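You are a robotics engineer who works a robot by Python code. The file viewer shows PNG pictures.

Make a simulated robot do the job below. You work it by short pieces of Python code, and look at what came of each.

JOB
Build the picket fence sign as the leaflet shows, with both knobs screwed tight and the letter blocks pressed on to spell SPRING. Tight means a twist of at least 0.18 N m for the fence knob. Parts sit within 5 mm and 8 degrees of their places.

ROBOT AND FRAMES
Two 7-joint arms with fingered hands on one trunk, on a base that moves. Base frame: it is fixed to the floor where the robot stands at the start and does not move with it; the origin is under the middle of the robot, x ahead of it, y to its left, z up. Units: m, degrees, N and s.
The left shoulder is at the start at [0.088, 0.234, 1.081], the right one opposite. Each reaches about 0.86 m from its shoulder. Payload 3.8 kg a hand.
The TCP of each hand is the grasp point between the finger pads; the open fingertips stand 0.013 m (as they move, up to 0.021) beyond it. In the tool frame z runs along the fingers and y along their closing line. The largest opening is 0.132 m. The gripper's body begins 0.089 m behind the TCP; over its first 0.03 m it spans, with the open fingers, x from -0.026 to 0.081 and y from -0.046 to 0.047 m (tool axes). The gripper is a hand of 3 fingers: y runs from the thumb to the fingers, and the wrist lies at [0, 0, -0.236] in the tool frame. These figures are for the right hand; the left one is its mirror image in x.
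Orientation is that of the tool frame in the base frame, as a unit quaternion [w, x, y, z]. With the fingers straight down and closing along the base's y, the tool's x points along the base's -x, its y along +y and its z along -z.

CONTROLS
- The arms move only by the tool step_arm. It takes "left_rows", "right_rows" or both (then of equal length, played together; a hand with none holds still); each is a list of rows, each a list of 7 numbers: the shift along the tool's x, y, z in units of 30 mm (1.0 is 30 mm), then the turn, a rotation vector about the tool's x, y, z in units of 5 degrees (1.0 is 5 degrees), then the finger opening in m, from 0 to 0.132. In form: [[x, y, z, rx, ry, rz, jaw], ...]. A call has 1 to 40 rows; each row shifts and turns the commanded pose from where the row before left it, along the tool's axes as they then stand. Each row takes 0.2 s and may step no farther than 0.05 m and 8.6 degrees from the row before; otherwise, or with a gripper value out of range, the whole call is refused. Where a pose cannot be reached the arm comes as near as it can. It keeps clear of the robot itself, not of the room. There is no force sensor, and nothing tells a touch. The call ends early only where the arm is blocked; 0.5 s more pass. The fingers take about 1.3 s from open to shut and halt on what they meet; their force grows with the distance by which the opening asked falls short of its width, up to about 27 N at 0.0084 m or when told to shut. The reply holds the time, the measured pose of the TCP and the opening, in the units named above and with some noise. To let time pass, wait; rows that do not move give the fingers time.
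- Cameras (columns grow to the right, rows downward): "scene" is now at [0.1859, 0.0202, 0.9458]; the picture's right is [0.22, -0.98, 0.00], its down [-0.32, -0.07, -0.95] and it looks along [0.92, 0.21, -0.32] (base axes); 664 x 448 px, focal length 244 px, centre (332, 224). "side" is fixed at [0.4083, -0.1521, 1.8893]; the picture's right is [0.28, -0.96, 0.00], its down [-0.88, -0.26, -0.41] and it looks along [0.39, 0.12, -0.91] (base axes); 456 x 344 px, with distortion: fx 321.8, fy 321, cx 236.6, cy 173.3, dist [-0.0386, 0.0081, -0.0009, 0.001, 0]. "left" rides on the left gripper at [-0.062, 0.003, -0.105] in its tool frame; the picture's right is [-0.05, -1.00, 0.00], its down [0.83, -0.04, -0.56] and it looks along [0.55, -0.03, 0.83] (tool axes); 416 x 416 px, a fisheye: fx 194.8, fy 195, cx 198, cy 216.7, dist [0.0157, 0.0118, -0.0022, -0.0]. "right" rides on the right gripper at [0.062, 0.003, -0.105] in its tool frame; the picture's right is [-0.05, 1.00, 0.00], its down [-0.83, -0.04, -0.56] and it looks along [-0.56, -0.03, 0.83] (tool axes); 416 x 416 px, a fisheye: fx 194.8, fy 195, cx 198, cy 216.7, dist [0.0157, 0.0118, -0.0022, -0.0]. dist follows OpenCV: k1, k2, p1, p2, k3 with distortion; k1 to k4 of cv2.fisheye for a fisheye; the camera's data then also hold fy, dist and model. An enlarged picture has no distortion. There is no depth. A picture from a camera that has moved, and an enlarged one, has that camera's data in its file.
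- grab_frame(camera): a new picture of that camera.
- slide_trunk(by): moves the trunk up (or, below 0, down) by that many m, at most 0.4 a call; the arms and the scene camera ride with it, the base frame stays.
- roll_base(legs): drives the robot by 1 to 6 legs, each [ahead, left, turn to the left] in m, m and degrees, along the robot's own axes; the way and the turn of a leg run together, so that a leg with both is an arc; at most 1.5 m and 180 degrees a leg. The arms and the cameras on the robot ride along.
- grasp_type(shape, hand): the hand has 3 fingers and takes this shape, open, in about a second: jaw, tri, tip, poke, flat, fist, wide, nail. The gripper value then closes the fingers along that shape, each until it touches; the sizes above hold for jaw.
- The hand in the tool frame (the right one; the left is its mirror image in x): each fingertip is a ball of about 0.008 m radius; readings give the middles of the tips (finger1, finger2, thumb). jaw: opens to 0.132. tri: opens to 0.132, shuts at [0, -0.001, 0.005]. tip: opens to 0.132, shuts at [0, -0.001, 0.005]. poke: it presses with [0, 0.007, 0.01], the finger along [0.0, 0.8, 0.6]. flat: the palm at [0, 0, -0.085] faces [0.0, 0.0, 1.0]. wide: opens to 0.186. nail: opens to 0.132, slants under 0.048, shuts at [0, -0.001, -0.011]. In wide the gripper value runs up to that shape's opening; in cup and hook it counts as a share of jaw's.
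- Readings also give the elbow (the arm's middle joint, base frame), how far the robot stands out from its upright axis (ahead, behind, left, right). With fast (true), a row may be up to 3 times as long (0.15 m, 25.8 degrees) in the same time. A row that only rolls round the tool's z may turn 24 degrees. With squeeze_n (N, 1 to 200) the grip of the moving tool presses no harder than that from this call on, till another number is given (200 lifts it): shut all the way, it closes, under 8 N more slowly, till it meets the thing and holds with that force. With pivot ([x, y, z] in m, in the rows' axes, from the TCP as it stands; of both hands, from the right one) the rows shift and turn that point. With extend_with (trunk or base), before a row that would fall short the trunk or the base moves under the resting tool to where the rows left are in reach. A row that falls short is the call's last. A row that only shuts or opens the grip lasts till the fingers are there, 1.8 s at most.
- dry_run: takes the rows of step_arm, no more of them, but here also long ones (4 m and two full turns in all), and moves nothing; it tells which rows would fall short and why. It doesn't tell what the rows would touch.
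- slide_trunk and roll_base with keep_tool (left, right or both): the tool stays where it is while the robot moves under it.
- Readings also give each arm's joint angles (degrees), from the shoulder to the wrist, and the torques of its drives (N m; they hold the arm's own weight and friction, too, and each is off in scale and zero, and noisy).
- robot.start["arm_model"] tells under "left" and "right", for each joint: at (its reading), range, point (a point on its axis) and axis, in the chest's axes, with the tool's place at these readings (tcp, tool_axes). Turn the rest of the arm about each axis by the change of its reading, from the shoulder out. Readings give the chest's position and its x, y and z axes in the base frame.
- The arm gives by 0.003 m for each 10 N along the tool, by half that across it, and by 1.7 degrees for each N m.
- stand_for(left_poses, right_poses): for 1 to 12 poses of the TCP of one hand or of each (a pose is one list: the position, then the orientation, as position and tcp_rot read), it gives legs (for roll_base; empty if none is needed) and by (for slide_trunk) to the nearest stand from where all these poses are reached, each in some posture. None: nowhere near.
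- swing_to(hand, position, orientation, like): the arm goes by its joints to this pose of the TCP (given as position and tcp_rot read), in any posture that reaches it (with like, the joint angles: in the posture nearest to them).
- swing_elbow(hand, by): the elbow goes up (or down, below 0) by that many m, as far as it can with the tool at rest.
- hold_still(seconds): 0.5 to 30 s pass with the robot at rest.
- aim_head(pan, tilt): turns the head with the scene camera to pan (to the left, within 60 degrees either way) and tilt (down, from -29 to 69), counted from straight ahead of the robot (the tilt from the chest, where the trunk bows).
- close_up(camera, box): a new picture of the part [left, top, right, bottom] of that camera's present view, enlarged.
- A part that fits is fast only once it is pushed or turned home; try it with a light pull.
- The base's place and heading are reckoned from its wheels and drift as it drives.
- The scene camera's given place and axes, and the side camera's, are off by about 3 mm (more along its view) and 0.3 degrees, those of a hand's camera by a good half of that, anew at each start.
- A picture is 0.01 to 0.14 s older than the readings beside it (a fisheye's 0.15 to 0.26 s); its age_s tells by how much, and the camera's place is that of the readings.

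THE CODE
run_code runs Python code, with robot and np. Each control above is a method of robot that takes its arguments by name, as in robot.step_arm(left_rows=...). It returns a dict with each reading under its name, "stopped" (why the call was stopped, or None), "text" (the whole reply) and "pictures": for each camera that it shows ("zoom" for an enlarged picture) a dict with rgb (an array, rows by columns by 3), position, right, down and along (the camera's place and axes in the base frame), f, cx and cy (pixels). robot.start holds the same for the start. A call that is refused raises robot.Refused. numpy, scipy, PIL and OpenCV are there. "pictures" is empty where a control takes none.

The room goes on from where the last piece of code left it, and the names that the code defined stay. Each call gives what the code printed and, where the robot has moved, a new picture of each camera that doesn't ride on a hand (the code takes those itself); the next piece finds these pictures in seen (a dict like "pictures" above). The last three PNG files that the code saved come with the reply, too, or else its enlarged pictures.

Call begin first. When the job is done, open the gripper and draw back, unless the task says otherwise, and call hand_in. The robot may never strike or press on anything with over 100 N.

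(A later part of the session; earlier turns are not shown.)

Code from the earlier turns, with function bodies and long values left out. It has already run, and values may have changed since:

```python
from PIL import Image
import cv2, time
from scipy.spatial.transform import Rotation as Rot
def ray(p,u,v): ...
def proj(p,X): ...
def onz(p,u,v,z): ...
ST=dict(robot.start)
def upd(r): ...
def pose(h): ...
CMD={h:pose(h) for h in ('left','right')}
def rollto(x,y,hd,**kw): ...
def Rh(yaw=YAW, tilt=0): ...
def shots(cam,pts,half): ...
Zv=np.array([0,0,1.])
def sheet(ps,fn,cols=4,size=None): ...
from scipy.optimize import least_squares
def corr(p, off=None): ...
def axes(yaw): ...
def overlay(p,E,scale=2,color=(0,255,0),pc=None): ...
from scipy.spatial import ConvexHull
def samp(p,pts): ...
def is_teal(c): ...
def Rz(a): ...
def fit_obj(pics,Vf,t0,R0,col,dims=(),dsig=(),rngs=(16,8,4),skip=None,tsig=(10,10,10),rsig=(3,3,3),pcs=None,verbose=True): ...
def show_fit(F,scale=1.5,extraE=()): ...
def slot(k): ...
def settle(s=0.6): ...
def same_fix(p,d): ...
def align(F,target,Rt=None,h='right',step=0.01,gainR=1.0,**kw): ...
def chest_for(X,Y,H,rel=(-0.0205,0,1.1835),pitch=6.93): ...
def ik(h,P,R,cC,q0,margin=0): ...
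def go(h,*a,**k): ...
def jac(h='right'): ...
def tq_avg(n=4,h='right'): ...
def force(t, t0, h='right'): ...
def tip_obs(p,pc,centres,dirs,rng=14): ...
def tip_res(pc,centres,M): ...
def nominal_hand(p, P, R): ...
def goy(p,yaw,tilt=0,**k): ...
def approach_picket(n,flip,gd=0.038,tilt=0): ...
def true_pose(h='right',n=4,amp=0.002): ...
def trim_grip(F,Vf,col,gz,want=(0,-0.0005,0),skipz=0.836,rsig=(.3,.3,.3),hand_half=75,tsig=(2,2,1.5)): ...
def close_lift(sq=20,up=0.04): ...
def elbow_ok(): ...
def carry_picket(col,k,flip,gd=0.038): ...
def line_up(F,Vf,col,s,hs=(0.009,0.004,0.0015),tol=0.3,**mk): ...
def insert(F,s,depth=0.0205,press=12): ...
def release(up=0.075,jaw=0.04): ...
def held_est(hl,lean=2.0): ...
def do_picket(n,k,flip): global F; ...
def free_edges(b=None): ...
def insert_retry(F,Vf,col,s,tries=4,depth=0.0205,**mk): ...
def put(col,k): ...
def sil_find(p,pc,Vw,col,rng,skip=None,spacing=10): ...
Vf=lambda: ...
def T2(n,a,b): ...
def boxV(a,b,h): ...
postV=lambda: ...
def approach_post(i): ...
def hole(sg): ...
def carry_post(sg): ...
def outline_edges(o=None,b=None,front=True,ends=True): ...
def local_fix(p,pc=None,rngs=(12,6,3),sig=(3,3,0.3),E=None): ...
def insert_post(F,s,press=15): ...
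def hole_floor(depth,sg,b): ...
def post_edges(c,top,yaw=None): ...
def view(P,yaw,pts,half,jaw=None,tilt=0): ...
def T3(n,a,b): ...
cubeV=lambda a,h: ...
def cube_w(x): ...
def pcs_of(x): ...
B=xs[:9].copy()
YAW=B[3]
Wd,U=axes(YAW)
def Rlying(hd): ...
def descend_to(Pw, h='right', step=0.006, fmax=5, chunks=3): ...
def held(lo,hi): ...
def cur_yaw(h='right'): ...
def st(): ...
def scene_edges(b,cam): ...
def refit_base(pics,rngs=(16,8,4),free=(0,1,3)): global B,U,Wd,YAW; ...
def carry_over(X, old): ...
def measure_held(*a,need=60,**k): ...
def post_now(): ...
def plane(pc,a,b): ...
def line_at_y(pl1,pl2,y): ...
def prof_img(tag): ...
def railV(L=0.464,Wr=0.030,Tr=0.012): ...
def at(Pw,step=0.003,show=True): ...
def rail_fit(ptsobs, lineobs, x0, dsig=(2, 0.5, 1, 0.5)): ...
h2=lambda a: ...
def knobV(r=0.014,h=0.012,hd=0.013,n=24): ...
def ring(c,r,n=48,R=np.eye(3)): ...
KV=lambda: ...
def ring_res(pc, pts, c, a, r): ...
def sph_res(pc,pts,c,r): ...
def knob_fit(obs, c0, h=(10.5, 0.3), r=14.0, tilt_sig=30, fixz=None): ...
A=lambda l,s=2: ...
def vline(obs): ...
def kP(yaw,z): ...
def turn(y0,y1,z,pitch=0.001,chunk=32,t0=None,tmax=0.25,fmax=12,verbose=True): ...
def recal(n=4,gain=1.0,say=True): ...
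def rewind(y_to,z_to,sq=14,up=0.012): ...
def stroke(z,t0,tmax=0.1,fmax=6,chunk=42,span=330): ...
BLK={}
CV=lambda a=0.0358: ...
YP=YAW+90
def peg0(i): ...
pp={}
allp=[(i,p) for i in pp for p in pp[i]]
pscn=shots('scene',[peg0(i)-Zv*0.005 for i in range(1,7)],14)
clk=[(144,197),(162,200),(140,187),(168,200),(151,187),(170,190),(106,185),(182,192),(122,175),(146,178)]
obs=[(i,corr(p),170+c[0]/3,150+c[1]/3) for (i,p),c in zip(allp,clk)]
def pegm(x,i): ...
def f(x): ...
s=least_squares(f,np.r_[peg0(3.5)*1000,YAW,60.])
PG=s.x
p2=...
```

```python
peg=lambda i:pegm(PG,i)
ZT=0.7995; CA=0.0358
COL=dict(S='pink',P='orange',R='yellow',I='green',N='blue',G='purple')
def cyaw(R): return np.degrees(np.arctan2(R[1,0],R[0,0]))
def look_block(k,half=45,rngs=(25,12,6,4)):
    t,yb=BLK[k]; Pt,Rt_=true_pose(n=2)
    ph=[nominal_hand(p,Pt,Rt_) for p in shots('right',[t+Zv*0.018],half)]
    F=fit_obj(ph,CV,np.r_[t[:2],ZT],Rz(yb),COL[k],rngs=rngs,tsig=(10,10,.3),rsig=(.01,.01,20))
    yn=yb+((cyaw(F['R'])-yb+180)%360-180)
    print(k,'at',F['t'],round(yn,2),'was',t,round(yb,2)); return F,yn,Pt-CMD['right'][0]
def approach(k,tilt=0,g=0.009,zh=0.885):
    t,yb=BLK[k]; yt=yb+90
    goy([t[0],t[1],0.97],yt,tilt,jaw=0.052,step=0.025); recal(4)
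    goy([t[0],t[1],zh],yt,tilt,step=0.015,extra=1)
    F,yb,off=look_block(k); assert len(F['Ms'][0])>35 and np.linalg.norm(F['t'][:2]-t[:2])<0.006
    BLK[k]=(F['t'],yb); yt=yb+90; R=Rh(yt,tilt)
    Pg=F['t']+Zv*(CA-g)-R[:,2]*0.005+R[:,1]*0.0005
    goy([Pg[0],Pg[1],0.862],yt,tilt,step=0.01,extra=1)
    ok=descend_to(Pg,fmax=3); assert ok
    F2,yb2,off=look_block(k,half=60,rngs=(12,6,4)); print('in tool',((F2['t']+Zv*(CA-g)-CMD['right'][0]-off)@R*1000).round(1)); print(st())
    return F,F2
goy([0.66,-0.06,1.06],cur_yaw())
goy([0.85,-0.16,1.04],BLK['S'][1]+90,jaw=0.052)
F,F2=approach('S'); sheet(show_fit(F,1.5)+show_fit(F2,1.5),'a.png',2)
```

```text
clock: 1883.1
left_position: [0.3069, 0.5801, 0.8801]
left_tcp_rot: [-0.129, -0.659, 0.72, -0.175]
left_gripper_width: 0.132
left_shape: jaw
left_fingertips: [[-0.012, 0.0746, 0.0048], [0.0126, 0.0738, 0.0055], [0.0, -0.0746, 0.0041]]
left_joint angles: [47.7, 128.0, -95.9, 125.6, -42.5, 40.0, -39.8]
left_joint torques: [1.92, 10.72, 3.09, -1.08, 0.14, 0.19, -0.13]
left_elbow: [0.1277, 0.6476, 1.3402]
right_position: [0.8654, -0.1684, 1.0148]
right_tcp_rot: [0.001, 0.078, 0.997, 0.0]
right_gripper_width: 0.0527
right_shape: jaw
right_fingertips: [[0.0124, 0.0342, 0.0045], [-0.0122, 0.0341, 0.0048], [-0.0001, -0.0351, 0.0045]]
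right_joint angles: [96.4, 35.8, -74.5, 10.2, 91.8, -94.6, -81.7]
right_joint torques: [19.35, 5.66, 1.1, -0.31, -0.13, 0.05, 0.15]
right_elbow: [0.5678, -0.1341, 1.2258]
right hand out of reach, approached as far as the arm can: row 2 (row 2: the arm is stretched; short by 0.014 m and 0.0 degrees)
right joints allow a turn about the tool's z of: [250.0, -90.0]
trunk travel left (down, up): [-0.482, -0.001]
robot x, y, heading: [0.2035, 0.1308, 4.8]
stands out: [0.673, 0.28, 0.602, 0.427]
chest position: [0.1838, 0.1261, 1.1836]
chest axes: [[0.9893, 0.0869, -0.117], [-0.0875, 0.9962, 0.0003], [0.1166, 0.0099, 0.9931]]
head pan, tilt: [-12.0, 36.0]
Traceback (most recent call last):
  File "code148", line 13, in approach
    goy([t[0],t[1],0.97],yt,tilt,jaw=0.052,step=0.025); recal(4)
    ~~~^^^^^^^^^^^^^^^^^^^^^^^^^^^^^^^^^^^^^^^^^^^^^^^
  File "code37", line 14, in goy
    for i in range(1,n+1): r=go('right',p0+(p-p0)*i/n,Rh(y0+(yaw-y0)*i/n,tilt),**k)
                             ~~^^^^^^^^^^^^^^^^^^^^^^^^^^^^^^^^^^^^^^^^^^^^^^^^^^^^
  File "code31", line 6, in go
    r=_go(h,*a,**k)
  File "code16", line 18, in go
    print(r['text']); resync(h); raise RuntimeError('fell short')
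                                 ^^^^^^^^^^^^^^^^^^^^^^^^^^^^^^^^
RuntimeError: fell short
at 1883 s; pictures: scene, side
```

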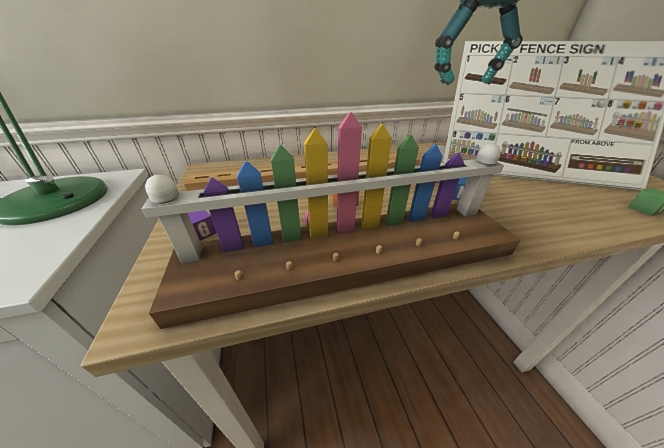

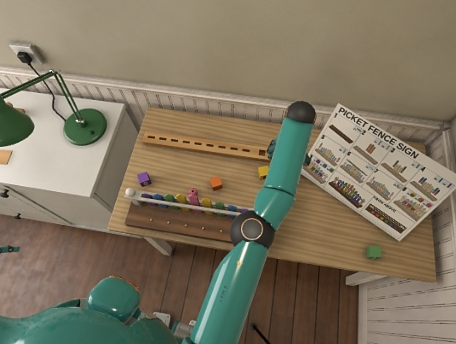

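```python
goy([0.66,-0.04,1.06],YP,step=0.02,jaw=0.07); print(st())
ps=shots('scene',[hole(1)-Wd*0.04,slot(0)-Wd*0.04,hole(-1)-Wd*0.04],80); refit_base(ps,free=(0,1,2,3))
rollto(0.258,0.125,4.8); upd(robot.aim_head(pan=-12,tilt=40)); settle(0.8)
ps=shots('scene',[hole(1)-Wd*0.04,slot(0)-Wd*0.04,hole(-1)-Wd*0.04],80); Bo=refit_base(ps,free=(0,1,2,3))
def shift_all(Bo):
    global PG,YP
    z=PG[2]; PG[:3]=carry_over(PG[:3]/1000,Bo)*1000; PG[2]=z; PG[3]+=B[3]-Bo[3]; YP=PG[3]+90
    for k,(t,yb) in list(BLK.items()):
        t2=carry_over(t,Bo); t2[2]=t[2]; BLK[k]=(t2,yb+B[3]-Bo[3])
BLK['P']=(np.array([0.805,0.046,ZT]),130.0)
shift_all(Bo); print(PG,BLK); print(st())
```

```text
[ 0.658  -0.0405  1.0607] [89.2, 65.3, -62.3, 104.0, 100.5, -98.7, -33.0] elbow [0.5073, -0.2939, 1.2496]
None
base [683.03  72.62 835.1    7.65] moved [-0.05  0.07  0.12 -0.01] n 238 med 0.034
robot [0.2594, 0.1238, 4.9]
base [682.98  72.74 835.03   7.68] moved [-0.05  0.12 -0.07  0.02] n 213 med 0.031
[627.9396  65.2514 841.8178   7.6833  60.2168] {'S': (array([ 0.8951, -0.1815,  0.7991]), np.float64(-9.057624577410028)), 'R': (array([ 0.8977, -0.1038,  0.7993]), np.float64(27.71139334763436)), 'N': (array([ 0.8159, -0.1913,  0.7996]), np.float64(-14.38092806071625)), 'P': (array([0.805 , 0.0462, 0.7995]), np.float64(130.02351976456723))}
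[ 0.7133 -0.0463  1.059 ] [89.2, 65.2, -62.3, 103.8, 100.4, -98.7, -33.1] elbow [0.5628, -0.2964, 1.2472]
None
at 1890 s; pictures: scene, side, 3591_zoom.png, 3592_zoom.png, 3593_zoom.png
```

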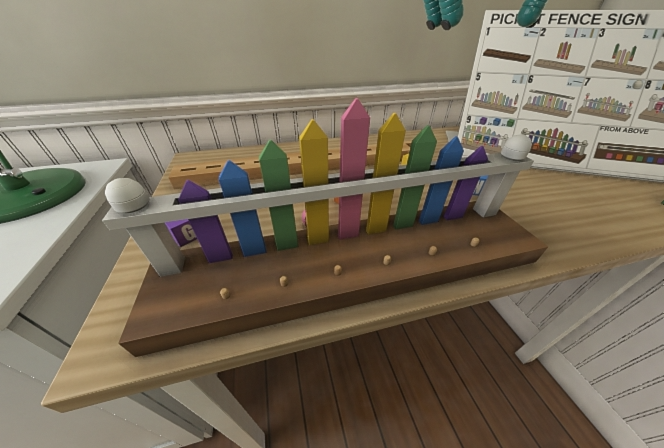

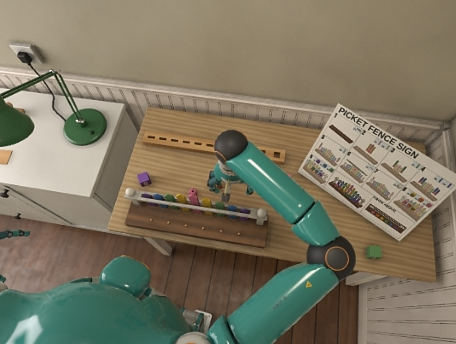

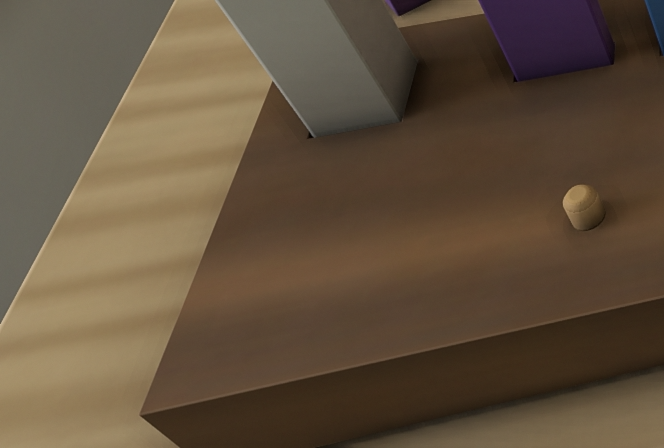

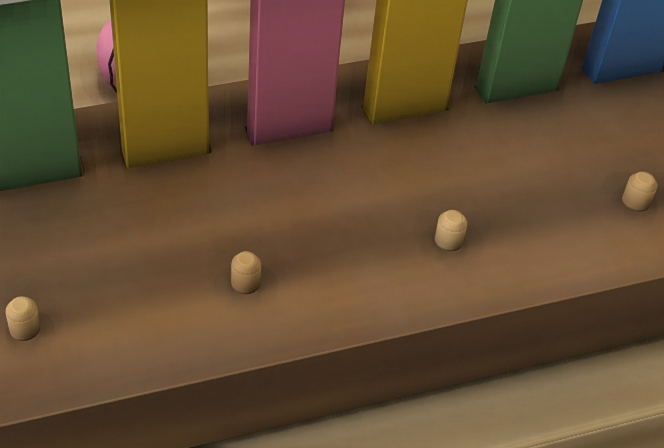

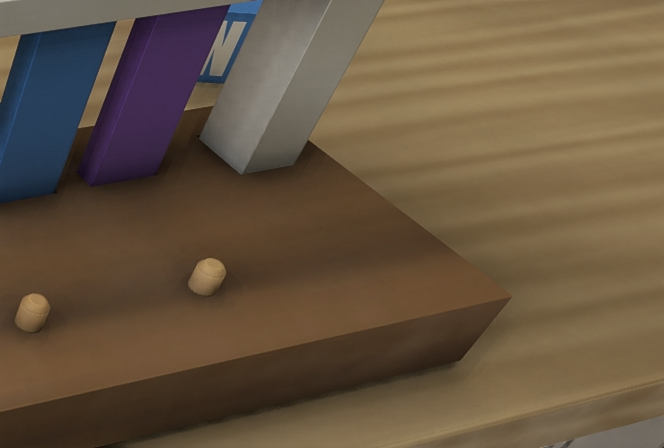

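```python
TL=-6
print(Rh(YP,TL)[:,2])
goy([0.85,-0.16,1.03],BLK['S'][1]+90,TL,jaw=0.052)
F,F2=approach('S',TL); sheet(show_fit(F,1.5)+show_fit(F2,1.5),'a.png',2)
```

```text
[ 0.1036  0.014  -0.9945]
recal mm [ 0.5 -0.1  1. ] deg [ 0.02  0.02 -0.02]
fit d [-0.29  0.94  1.33  0.   -0.    0.23] n/med [(76, 0.07)]
S at [ 0.8948 -0.1805  0.8008] -8.82 was [ 0.8951 -0.1815  0.7991] -9.06
z 0.8484 force [-0. -0. -0.]
z 0.8378 force [ 0.1 -0.1 -0. ]
z 0.8326 force [ 0.1  0.3 -1.6]
fit d [-0.67 -0.02  1.12  0.   -0.    0.04] n/med [(76, 0.06)]
S at [ 0.8941 -0.1806  0.8006] -8.78 was [ 0.8948 -0.1805  0.8008] -8.82
in tool [ 0.1 -0.2  5. ]
[ 0.8933 -0.1796  0.8329] [72.4, 49.1, -69.0, 50.4, 83.2, -72.7, -59.8] elbow [0.5894, -0.251, 1.1311]
None
at 1912 s; pictures: scene, side, a.png
```

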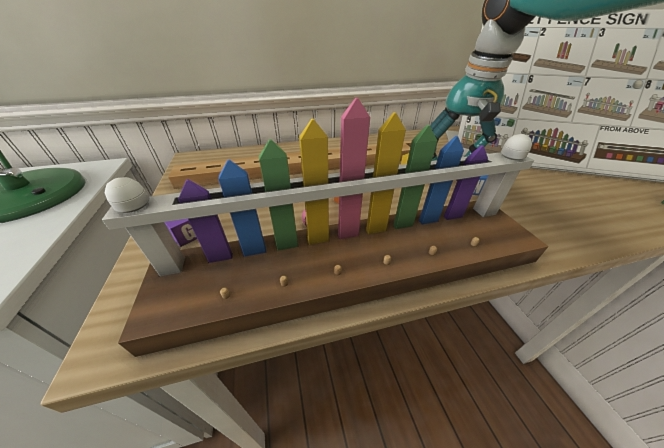

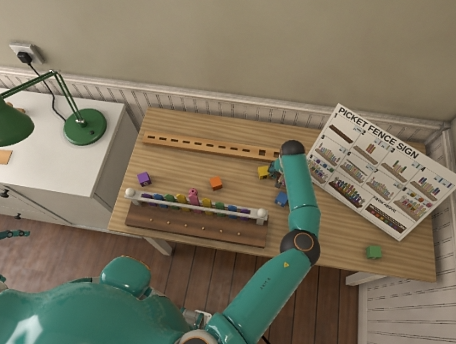

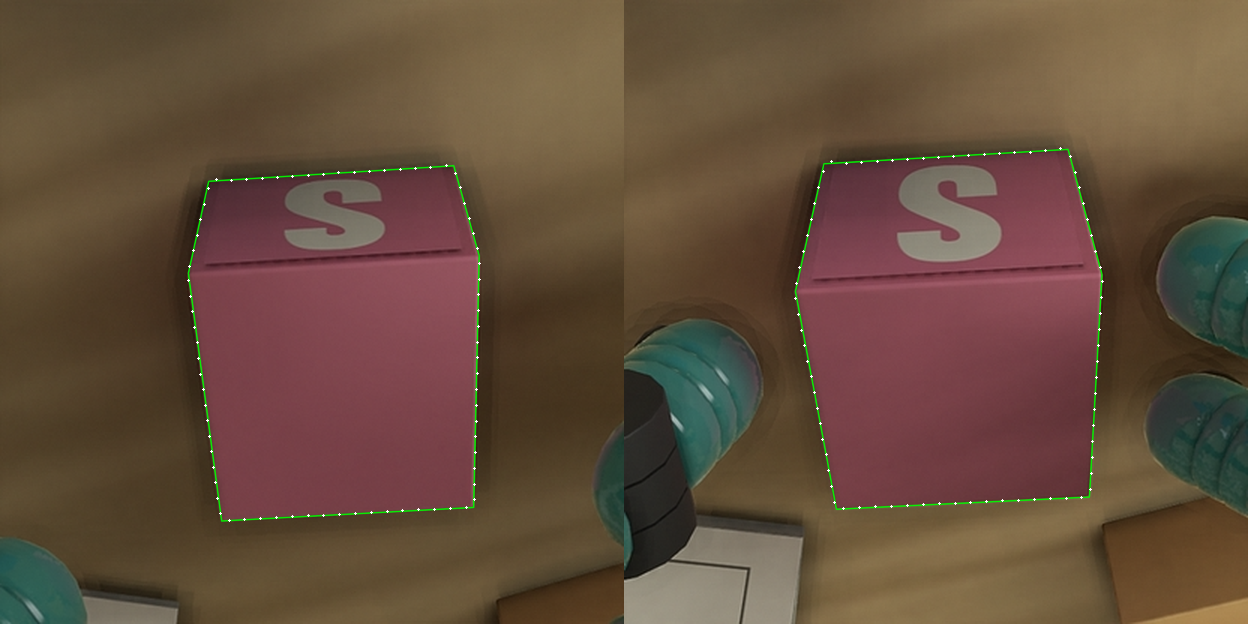

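```python
CA=0.036; CV=lambda:boxV(0.036,0.036,0.036)
HB={}
def in_hand(k,T=None,R_=None,rngs=(14,8,4)):
    # block pose in the tool frame
    T=HB['t'] if T is None else T; R_=HB['R'] if R_ is None else R_
    P,R=CMD['right']; settle(0.5)
    ph=[nominal_hand(p,P,R) for p in shots('right',[P+R@(T+R_[:,2]*0.018)],60)]
    F=fit_obj(ph,CV,P+R@T,R@R_,COL[k],rngs=rngs,tsig=(4,4,4),rsig=(4,4,4)); assert len(F['Ms'][0])>30
    HB['t']=R.T@(F['t']-P); HB['R']=R.T@F['R']
    print('in hand mm',(HB['t']*1000).round(2),'tilt/yaw change',np.degrees(Rot.from_matrix(R_.T@HB['R']).as_rotvec()).round(2),'w',ST['right_gripper_width'],ST['right_fingertips'])
    return F
def take(k,sq=16):
    t,yb=BLK[k]; P,R=CMD['right']; T=R.T@(t-P); R_=R.T@Rz(yb)
    go('right',jaw=0.0,squeeze_n=7,extra=2,quiet=True)
    close_lift(sq=sq,up=0.035); held(0.030,0.038)
    return in_hand(k,T,R_)
F=take('S'); sheet(show_fit(F,1.5),'a.png',2)
```

```text
shut at 0.032 [[0.0125, 0.0222, 0.0049], [-0.0117, 0.0236, 0.0048], [0.0006, -0.0241, 0.0048]]
pull force [-0.1 -0.  -0.2]
fit d [ 1.06 -0.8  -0.49 -0.7  -0.15 -0.02] n/med [(68, 0.03)]
in hand mm [ 2.45 -0.68 31.45] tilt/yaw change [-0.67 -0.26 -0.02] w 0.032 [[0.0125, 0.0222, 0.0049], [-0.0117, 0.0236, 0.0048], [0.0006, -0.0241, 0.0048]]
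at 1919 s; pictures: scene, side, a.png
```

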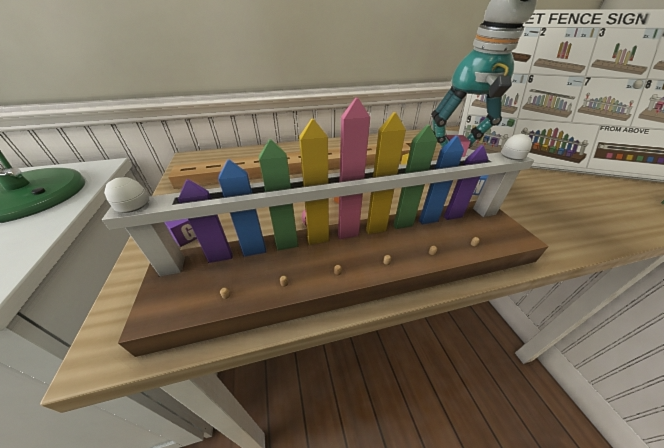

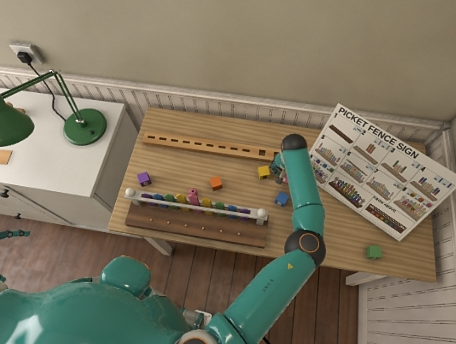

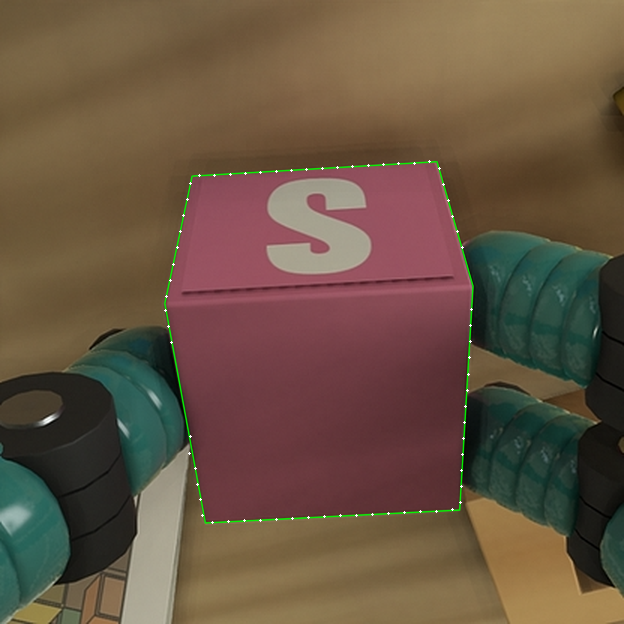

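```python
P=CMD['right'][0]; goy([P[0]-0.01,P[1],1.0],cur_yaw(),TL,step=0.02); held(0.03,0.038)
goy([0.76,-0.04,1.10],YP,TL,step=0.025); held(0.03,0.038)
goy([0.66,0.06,1.16],YP,18,step=0.025,ang=5); held(0.03,0.038); print(st())
upd(robot.aim_head(pan=-20,tilt=0)); settle(0.7)
P,R=CMD['right']; Cb=P+R@HB['t']; Rb=R@HB['R']
ps=shots('scene',[Cb+Zv*0.008],50)
F=fit_obj(ps,CV,Cb,Rb,'pink',rngs=(30,14,8,4),tsig=(4,4,4),rsig=(1,1,1))
overlay(ps[0],ring(F['t'],0.004,R=F['R']),2).save('a.png'); sheet(show_fit(F,1.0),'b.png',1)
upd(robot.aim_head(pan=-12,tilt=40))
```

```text
[0.6588 0.061  1.1623] [113.0, 49.4, -76.2, 85.2, 127.6, -106.9, -27.4] elbow [0.586, -0.1875, 1.3325]
None
fit d [ 1.58 -0.16  3.2   0.29 -0.3   0.16] n/med [(67, 0.01)]
at 1929 s; pictures: scene, side, a.png, b.png
```

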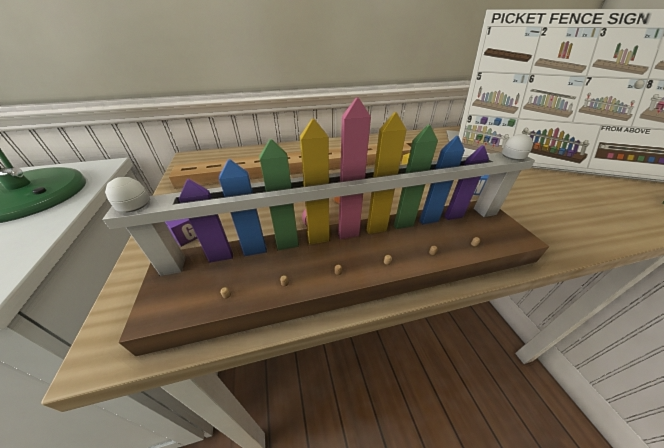

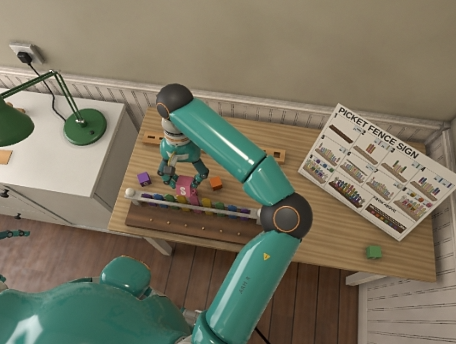

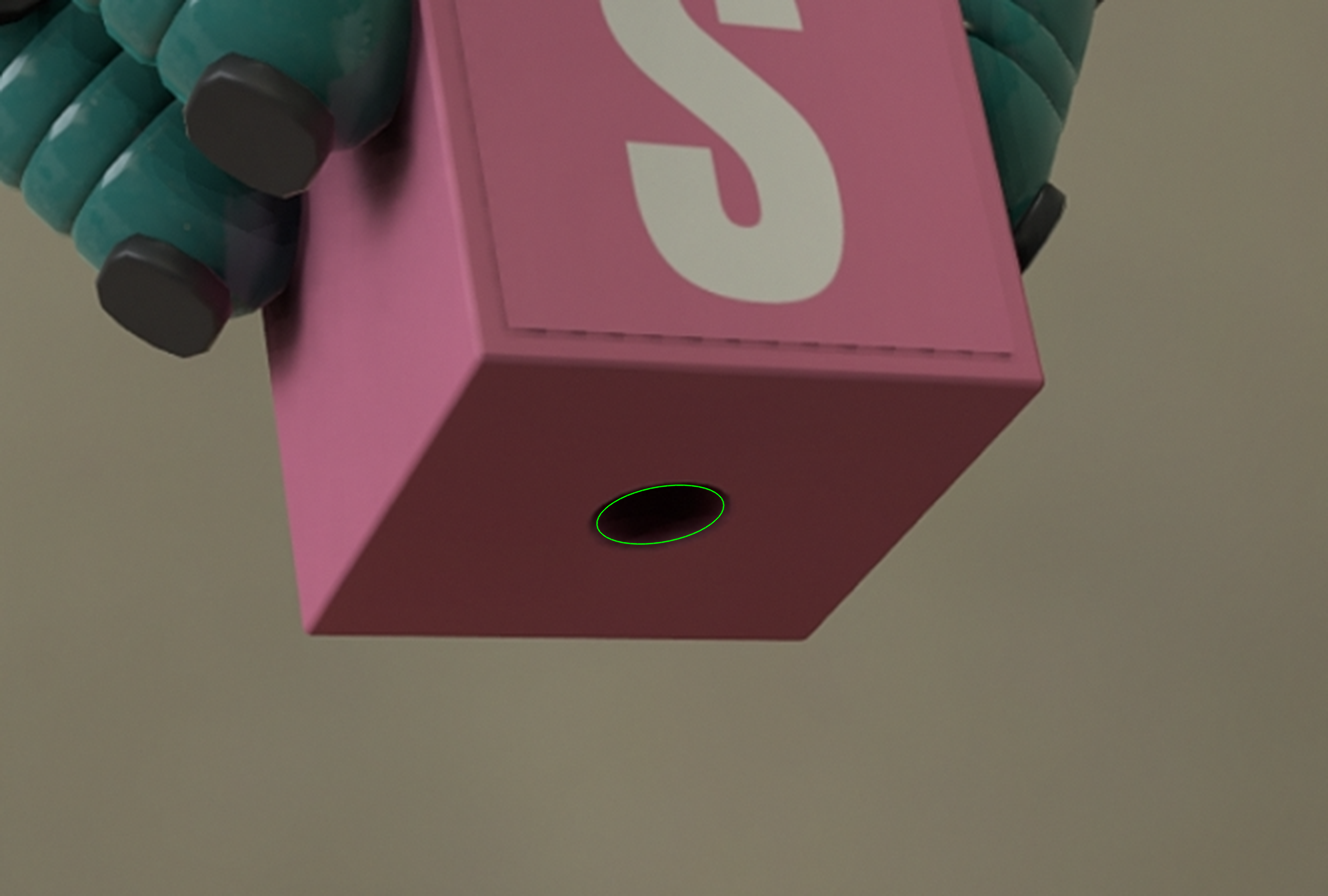

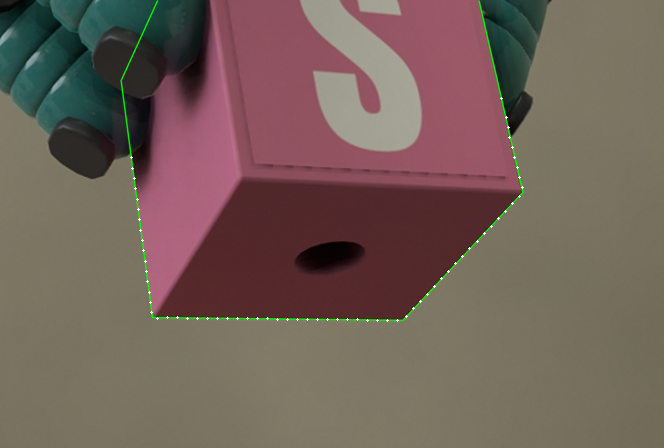

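```python
def pegV(r=0.004,h=0.0095,ch=0.0017,rt=0.0023,n=24):
    a=np.linspace(0,2*np.pi,n,endpoint=False)
    return np.array([[rr*np.cos(t),rr*np.sin(t),z] for rr,z in ((r,-h),(r,-ch*1.3),(rt,0)) for t in a])
def peg_fit(p,X0,rngs=(22,10,5,4),pc=None):
    pc=corr(p) if pc is None else pc
    g=cv2.GaussianBlur(p['rgb'].astype(np.float32).sum(-1),(0,0),0.8); X=np.array(X0,float); V=pegV()
    from scipy.ndimage import map_coordinates
    for rng in rngs:
        uv=proj(pc,V+X); hv=ConvexHull(uv).vertices; cc=uv[hv].mean(0); M=[]
        s=np.arange(-rng,rng+0.01,0.25)
        for i,j in zip(hv,np.roll(hv,-1)):
            a,b=uv[i],uv[j]; d=b-a; ln=np.linalg.norm(d)
            if ln<1.5: continue
            n=np.array([-d[1],d[0]])/ln; n*=np.sign(n@(a-cc))
            for t in np.linspace(0,1,int(ln/5)+3)[1:-1]:
                m=a+d*t; q=m+s[:,None]*n; val=np.log(map_coordinates(g,[q[:,1]-0.5,q[:,0]-0.5],order=1,mode='nearest')+5)
                dv=val[6:]-val[:-6]; k=dv.argmin()
                if dv[k]<-0.06 and not is_teal(samp(p,q[k+3:k+4]+n*3))[0]: M.append((i,j,*q[k+3],*n))
        M=np.array(M)
        def f(x):
            uv=proj(pc,V+X+np.r_[x/1000,0]); return ((M[:,2:4]-uv[M[:,0].astype(int)])*M[:,4:6]).sum(1)-x.sum()*0
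        s_=least_squares(lambda x:f(x[:2])-x[2],np.zeros(3),loss='cauchy',f_scale=max(0.6,rng/8)); X=X+np.r_[s_.x[:2]/1000,0]
    uv=proj(pc,V+X); hv=ConvexHull(uv).vertices
    im=overlay(p,[((V+X)[i],(V+X)[j]) for i,j in zip(hv,np.roll(hv,-1))],1,pc=pc)
    return X,len(M),float(np.median(abs(s_.fun))),im
def tool_for(X,h):
    R=Rz(PG[3])@HB['R'].T; return np.array(X)+Zv*h-R@HB['t'],R
def hover(k,i):
    X=peg(i); P,R=tool_for(X,0.20)
    goy(P,YP,TL,step=0.025); held(0.03,0.038)
    P,R=tool_for(X,0.075); go('right',P,R,step=0.02,quiet=True); held(0.03,0.038)
    F=in_hand(k); P,R=tool_for(X,0.075); go('right',P,R,quiet=True,extra=1); recal(6); go('right',P,R,quiet=True,extra=2)
    Pt,Rt_=true_pose(n=2)
    js=[j for j in (i,i+1) if j<=6]
    ph=[nominal_hand(p,Pt,CMD['right'][1]) for p in shots('right',[peg(j) for j in js],13)]; ims=[]; ds=[]
    for j,p in zip(js,ph):
        Xp,n,m,im=peg_fit(p,peg(j)); d=Xp-peg(j); print('peg',j,'off w,u',(d@np.array([Wd,U]).T*1000).round(2),n,round(m,2)); ims.append(im); ds.append(d)
    print('true-cmd',((Pt-CMD['right'][0])*1000).round(1)); print(st())
    return ims+show_fit(F,1.0),ds
goy([0.64,0.10,1.10],YP,TL,step=0.025,ang=5)
ims,ds=hover('S',1); sheet(ims,'a.png',3)
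```

```text
fit d [ 0.06 -0.1   0.02  0.58 -0.03  0.11] n/med [(73, 0.03)]
in hand mm [ 2.4  -0.79 31.43] tilt/yaw change [ 0.57 -0.11  0.11] w 0.0317 [[0.0125, 0.0222, 0.0049], [-0.0117, 0.0236, 0.0048], [-0.0002, -0.0245, 0.0035]]
recal mm [-0.5  1.8  2.1] deg [ 0.24 -0.19 -0.23]
peg 1 off w,u [-0.21 -0.9 ] 55 0.2
peg 2 off w,u [-0.02 -1.21] 58 0.5
true-cmd [-0.5 -1.   0. ]
[0.6059 0.2131 0.9477] [107.0, 26.7, -89.3, 105.0, 92.5, -73.0, 7.2] elbow [0.6157, -0.0755, 1.2703]
None
at 1943 s; pictures: scene, side, a.png
```

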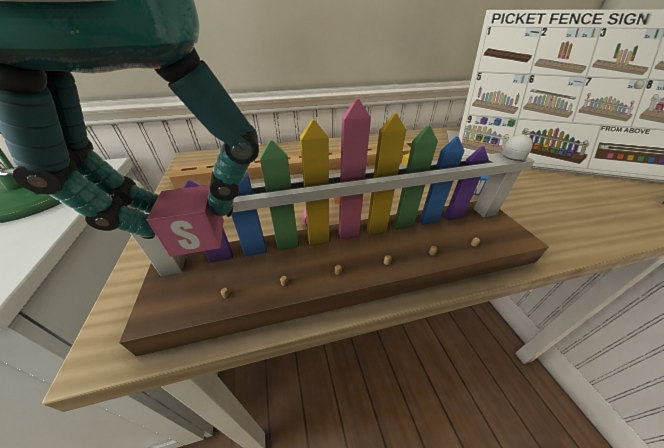

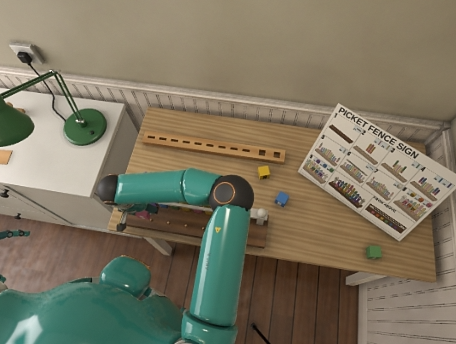

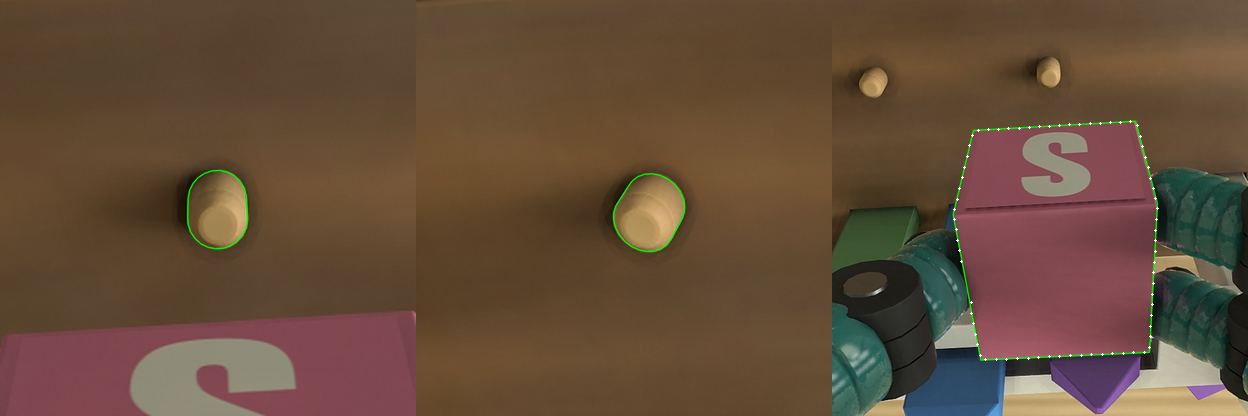

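```python
def peg_off(js):
    P,R=CMD['right']; settle(0.5)
    ph=[nominal_hand(p,P,R) for p in shots('right',[peg(j) for j in js],13)]; ims=[]; ds=[]
    for j,p in zip(js,ph):
        try:
            Xp,n,m,im=peg_fit(p,peg(j)); d=Xp-peg(j); print('peg',j,'off w,u',(d@np.array([Wd,U]).T*1000).round(2),n,round(m,2)); ims.append(im); ds.append(d if n>30 and m<0.8 else None)
        except Exception as e: print('peg',j,'not found',e); ims.append(Image.fromarray(p['rgb'])); ds.append(None)
    return ims,ds
def ease_on(X,h0=0.003,hmin=-0.013,fmax=8,dz=0.001):
    P,R=tool_for(X,h0); go('right',P,R,step=0.003,quiet=True,extra=2); t0=tq_avg(4); h=h0
    while h>hmin+1e-6:
        h-=dz; P,R=tool_for(X,h); go('right',P,R,quiet=True,extra=2); f=force(tq_avg(2),t0)
        print(round(h*1000,1),f,((pose('right')[0]-P)*1000).round(1),ST['right_gripper_width'])
        if f[2]<-fmax or np.hypot(*f[:2])>4: break
    return h,t0
ims,ds=peg_off([1,2]); X=peg(1)+ds[0]
P,R=tool_for(X,0.012); go('right',P,R,step=0.012,quiet=True,extra=2)
ims2,ds2=peg_off([2]); ps=shots('scene',[X+Zv*0.02],50)
sheet(ims+ims2+ps,'a.png',2)
```

```text
peg 1 off w,u [ 0.39 -0.07] 55 0.15
peg 2 off w,u [ 0.61 -0.38] 58 0.32
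peg 2 off w,u [ 0.55 -1.44] 73 0.29
at 1946 s; pictures: scene, side, a.png
```

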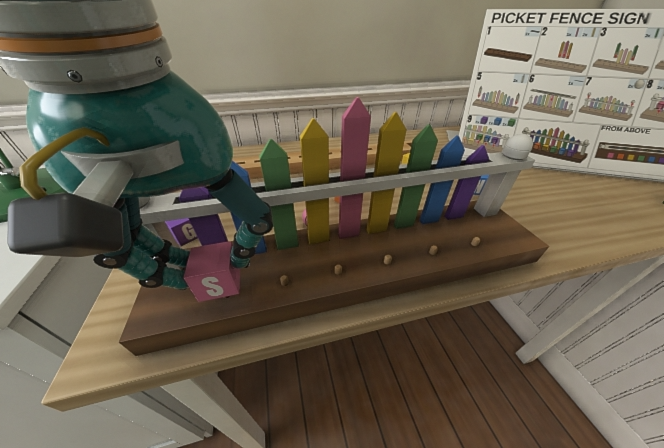

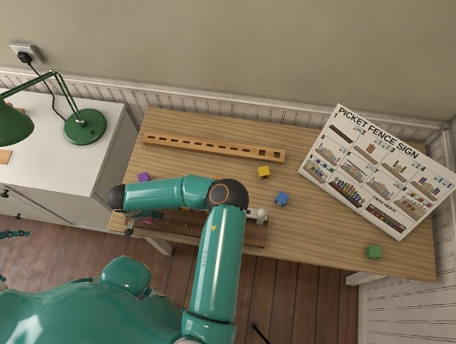

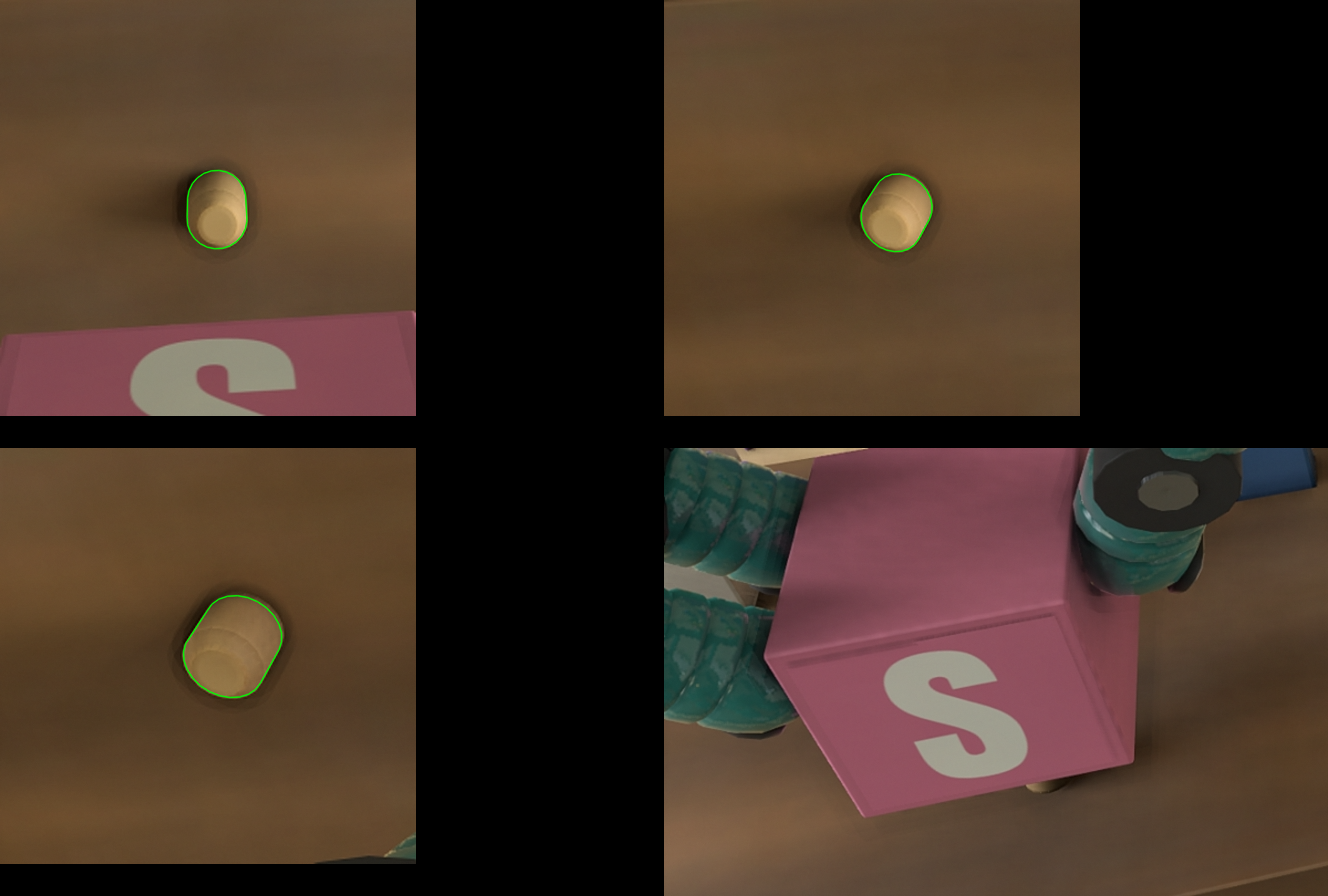

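```python
X=X+(ds2[0]-ds[1])*0.9
h,t0=ease_on(X,fmax=7)
F=in_hand('S'); ps=shots('scene',[X+Zv*0.015],50)
sheet(show_fit(F,1.0)+ps,'a.png',2)
```

```text
2.0 [0.1 0.1 0.2] [-1.4 -1.3 -0.3] 0.0317
1.0 [ 0.1  0.2 -0.2] [-0.3 -0.6 -1.9] 0.0317
0.0 [-0.   0.1 -0.7] [-1.  -0.3 -0.8] 0.0317
-1.0 [-0.4 -0.4 -1.2] [-1.2  0.1 -1. ] 0.0317
-2.0 [ 0.1 -0.9 -0.1] [-1.8  0.4 -0.6] 0.0317
-3.0 [ 0.2 -2.3 -1.2] [-1.1 -0.4 -0.1] 0.0317
-4.0 [ 0.2 -1.1 -1.6] [-0.4  0.4  0.3] 0.0317
-5.0 [ 0.1 -2.6 -0.9] [-0.9 -0.3 -0.1] 0.0317
-6.0 [-0. -3. -2.] [-0.6 -0.7  0.1] 0.0317
-7.0 [-0.1 -2.9 -2.4] [-1.1 -1.4 -0.5] 0.0317
-8.0 [-0.5 -3.3 -1.3] [-1.1 -1.5  0.1] 0.0317
-9.0 [ 0.7 -2.3 -2.3] [-0.4 -0.5 -1.4] 0.0317
-10.0 [-0.  -1.7 -3.5] [-0.5 -0.3 -0.5] 0.0317
-11.0 [-0.3 -2.7 -5.2] [-0.6 -0.4  0.3] 0.0317
-12.0 [ 0.  -2.6 -7.3] [-0.6 -0.4  1.2] 0.0317
fit d [ 0.27  0.35  0.42  0.17 -0.29  0.02] n/med [(74, 0.03)]
in hand mm [ 2.05 -0.48 31.04] tilt/yaw change [ 0.13 -0.31  0.02] w 0.0317 [[0.0125, 0.0222, 0.0049], [-0.0117, 0.0236, 0.0048], [-0.0002, -0.0245, 0.0035]]
at 1969 s; pictures: scene, side, a.png
```

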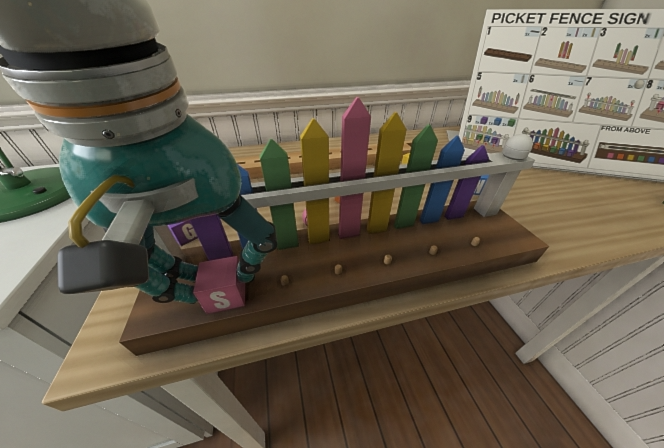

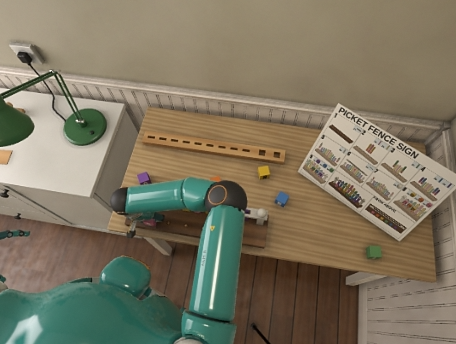

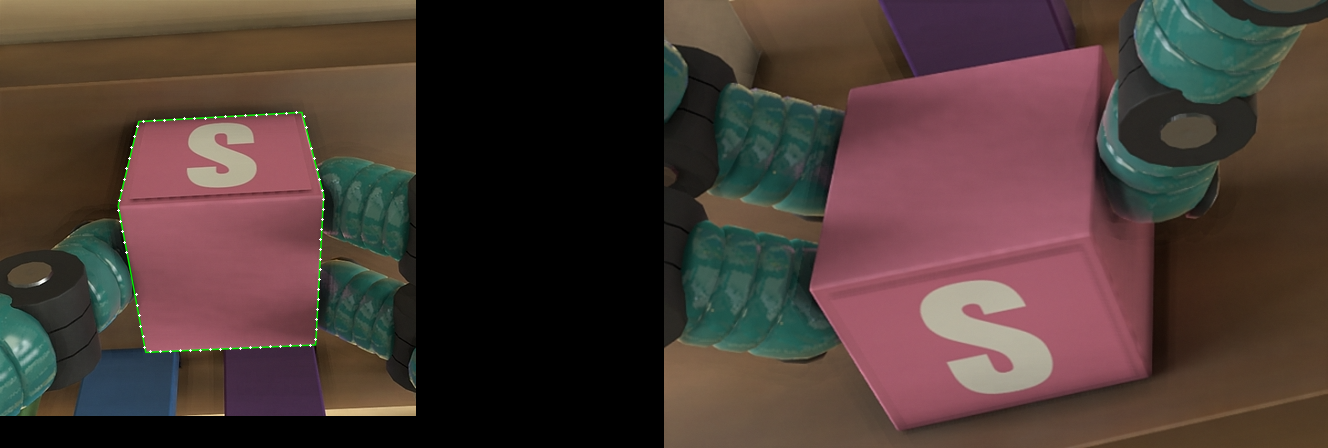

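```python
X=X+U*0.0007
def zblock(k):
    # height of the block's underside from the head camera, with the base's outline as the reference
    s1=shots('scene',[X+Zv*0.012],62)[0]; pc1,d1,n1,m1=local_fix(s1,sig=(2,2,0.5))
    return s1,pc1
for hh in np.arange(-0.011,-0.0045,0.001):
    P,R=tool_for(X,hh); go('right',P,R,quiet=True,extra=2); f=force(tq_avg(2),t0); print(round(hh*1000,1),f,((pose('right')[0]-P)*1000).round(1))
    if f[2]>4: break
settle(0.5); ps2=shots('scene',[X+Zv*0.015],50); sheet(ps+ps2,'a.png',2)
```

```text
-11.0 [ 0.1 -1.3 -5.3] [-0.3 -0.7  0.7]
-10.0 [ 0.3 -1.3 -5.4] [-0.3 -0.7 -0.3]
-9.0 [ 0.3 -1.5 -3.8] [-0.3 -0.5 -1.1]
-8.0 [ 0.2 -0.7 -1.2] [-0.3 -0.4 -1.8]
-7.0 [-0.4 -2.5  2.2] [-0.3 -0.6 -2.6]
-6.0 [-0.7 -3.   4.5] [-1.  -0.8 -2.6]
at 1977 s; pictures: scene, side, a.png
```

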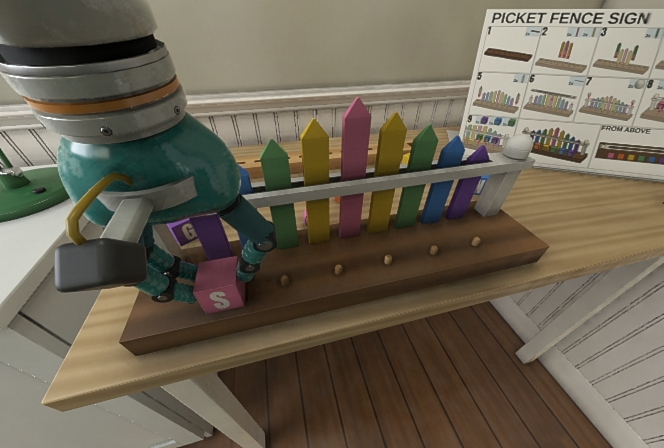

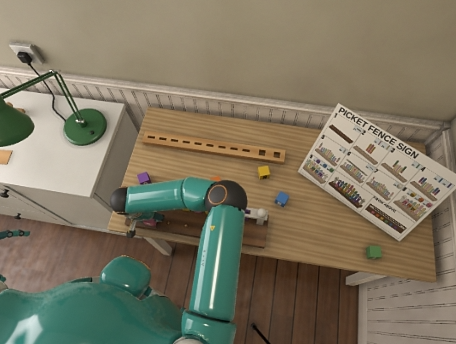

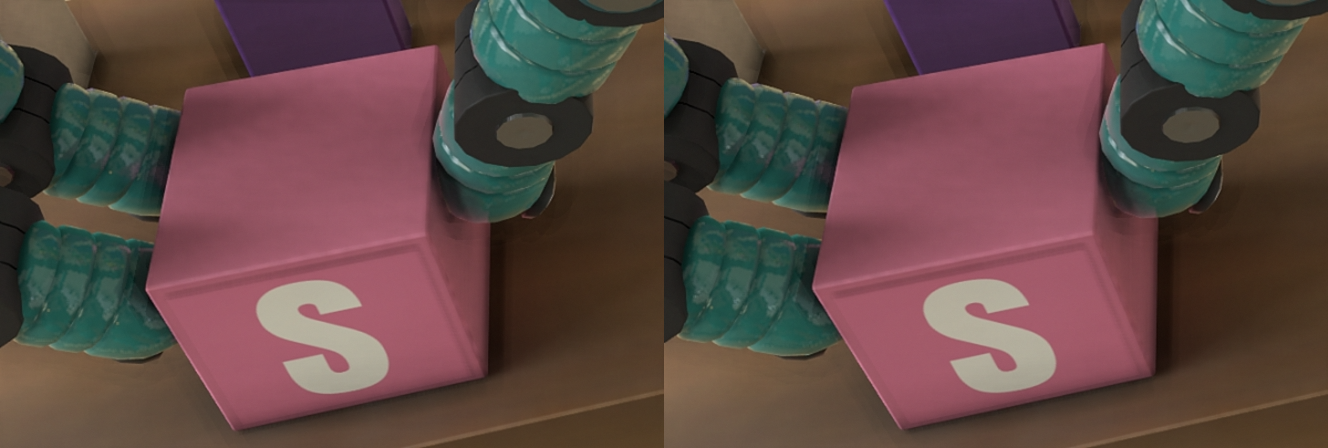

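```python
def let_go(X,h,side=0.0):
    P,R=tool_for(X,h); go('right',P,R,quiet=True,extra=2)
    go('right',jaw=0.041,extra=2,quiet=True)
    go('right',CMD['right'][0]+Zv*0.03+side*U,step=0.006,quiet=True,extra=1)
def press(i,fmax=28,tilt=0,X=None):
    X=peg(i) if X is None else X; ztop=X[2]-0.0095+CA
    R=Rh(YP,tilt); Pp=lambda z:np.r_[X[:2],z]-R[:,2]*0.0135-R[:,1]*0.004
    goy(Pp(ztop+0.016),YP,tilt,step=0.01,extra=1); go('right',jaw=0.003,squeeze_n=200,extra=2,quiet=True); recal(4,0.5,say=False)
    goy(Pp(ztop+0.007),YP,tilt,step=0.004,extra=2); t0=tq_avg(4); settle(0.5)
    box=X+Zv*0.008; pics=[shots('scene',[box],45)[0]]; z=ztop+0.007; log=[]
    for n in range(22):
        z-=0.0015; goy(Pp(z),YP,tilt,extra=2); f=force(tq_avg(2),t0); zt=pose('right')[0][2]-Pp(ztop)[2]
        log.append((round((z-ztop)*1000,1),round(float(zt*1000),1),f.tolist()))
        if f[2]<-fmax or np.hypot(*f[:2])>7: break
    print(log); print(ST['right_fingertips']); settle(0.6); pics.append(shots('scene',[box],45)[0])
    goy(Pp(ztop+0.02),YP,tilt,step=0.005,extra=2); settle(0.5); pics.append(shots('scene',[box],45)[0])
    return pics
let_go(X,-0.0085)
pics=press(1,X=X); sheet(pics,'a.png',2)
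```

```text
clock: 2007.9
left_position: [0.3594, 0.5744, 0.881]
left_tcp_rot: [-0.13, -0.659, 0.72, -0.174]
left_gripper_width: 0.132
left_shape: jaw
left_fingertips: [[-0.012, 0.0746, 0.0048], [0.0126, 0.0738, 0.0055], [0.0, -0.0746, 0.0041]]
left_joint angles: [47.5, 127.7, -95.9, 125.4, -42.7, 40.0, -39.5]
left_joint torques: [2.41, 11.23, 3.08, -1.18, 0.15, 0.18, -0.05]
left_elbow: [0.1825, 0.6409, 1.3356]
right_position: [0.6085, 0.2111, 0.8826]
right_tcp_rot: [0.002, -0.067, 0.998, -0.001]
right_gripper_width: 0.0033
right_shape: jaw
right_fingertips: [[0.0115, 0.0097, 0.005], [-0.0125, 0.0102, 0.0045], [0.0002, -0.0107, 0.0047]]
right_joint angles: [100.0, 23.3, -93.1, 97.8, 92.1, -70.0, 1.1]
right_joint torques: [5.57, 1.16, -1.87, -0.75, -0.67, 0.98, 0.09]
right_elbow: [0.6193, -0.068, 1.2208]
right joints allow a turn about the tool's z of: [170.0, -170.0]
trunk travel left (down, up): [-0.483, -0.001]
robot x, y, heading: [0.2596, 0.1238, 4.9]
stands out: [0.418, 0.28, 0.602, 0.311]
chest position: [0.2356, 0.122, 1.185]
chest axes: [[0.99, 0.0873, -0.1107], [-0.0878, 0.9961, 0.0005], [0.1103, 0.0092, 0.9939]]
head pan, tilt: [-11.9, 39.9]
Traceback (most recent call last):
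  File "code157", line 12, in press
    z-=0.0015; goy(Pp(z),YP,tilt,extra=2); f=force(tq_avg(2),t0); zt=pose('right')[0][2]-Pp(ztop)[2]
               ~~~^^^^^^^^^^^^^^^^^^^^^^^
  File "code37", line 14, in goy
    for i in range(1,n+1): r=go('right',p0+(p-p0)*i/n,Rh(y0+(yaw-y0)*i/n,tilt),**k)
                             ~~^^^^^^^^^^^^^^^^^^^^^^^^^^^^^^^^^^^^^^^^^^^^^^^^^^^^
  File "code31", line 6, in go
    r=_go(h,*a,**k)
  File "code16", line 18, in go
    print(r['text']); resync(h); raise RuntimeError('fell short')
                                 ^^^^^^^^^^^^^^^^^^^^^^^^^^^^^^^^
RuntimeError: fell short
at 2008 s; pictures: scene, side, 3777_zoom.png
```

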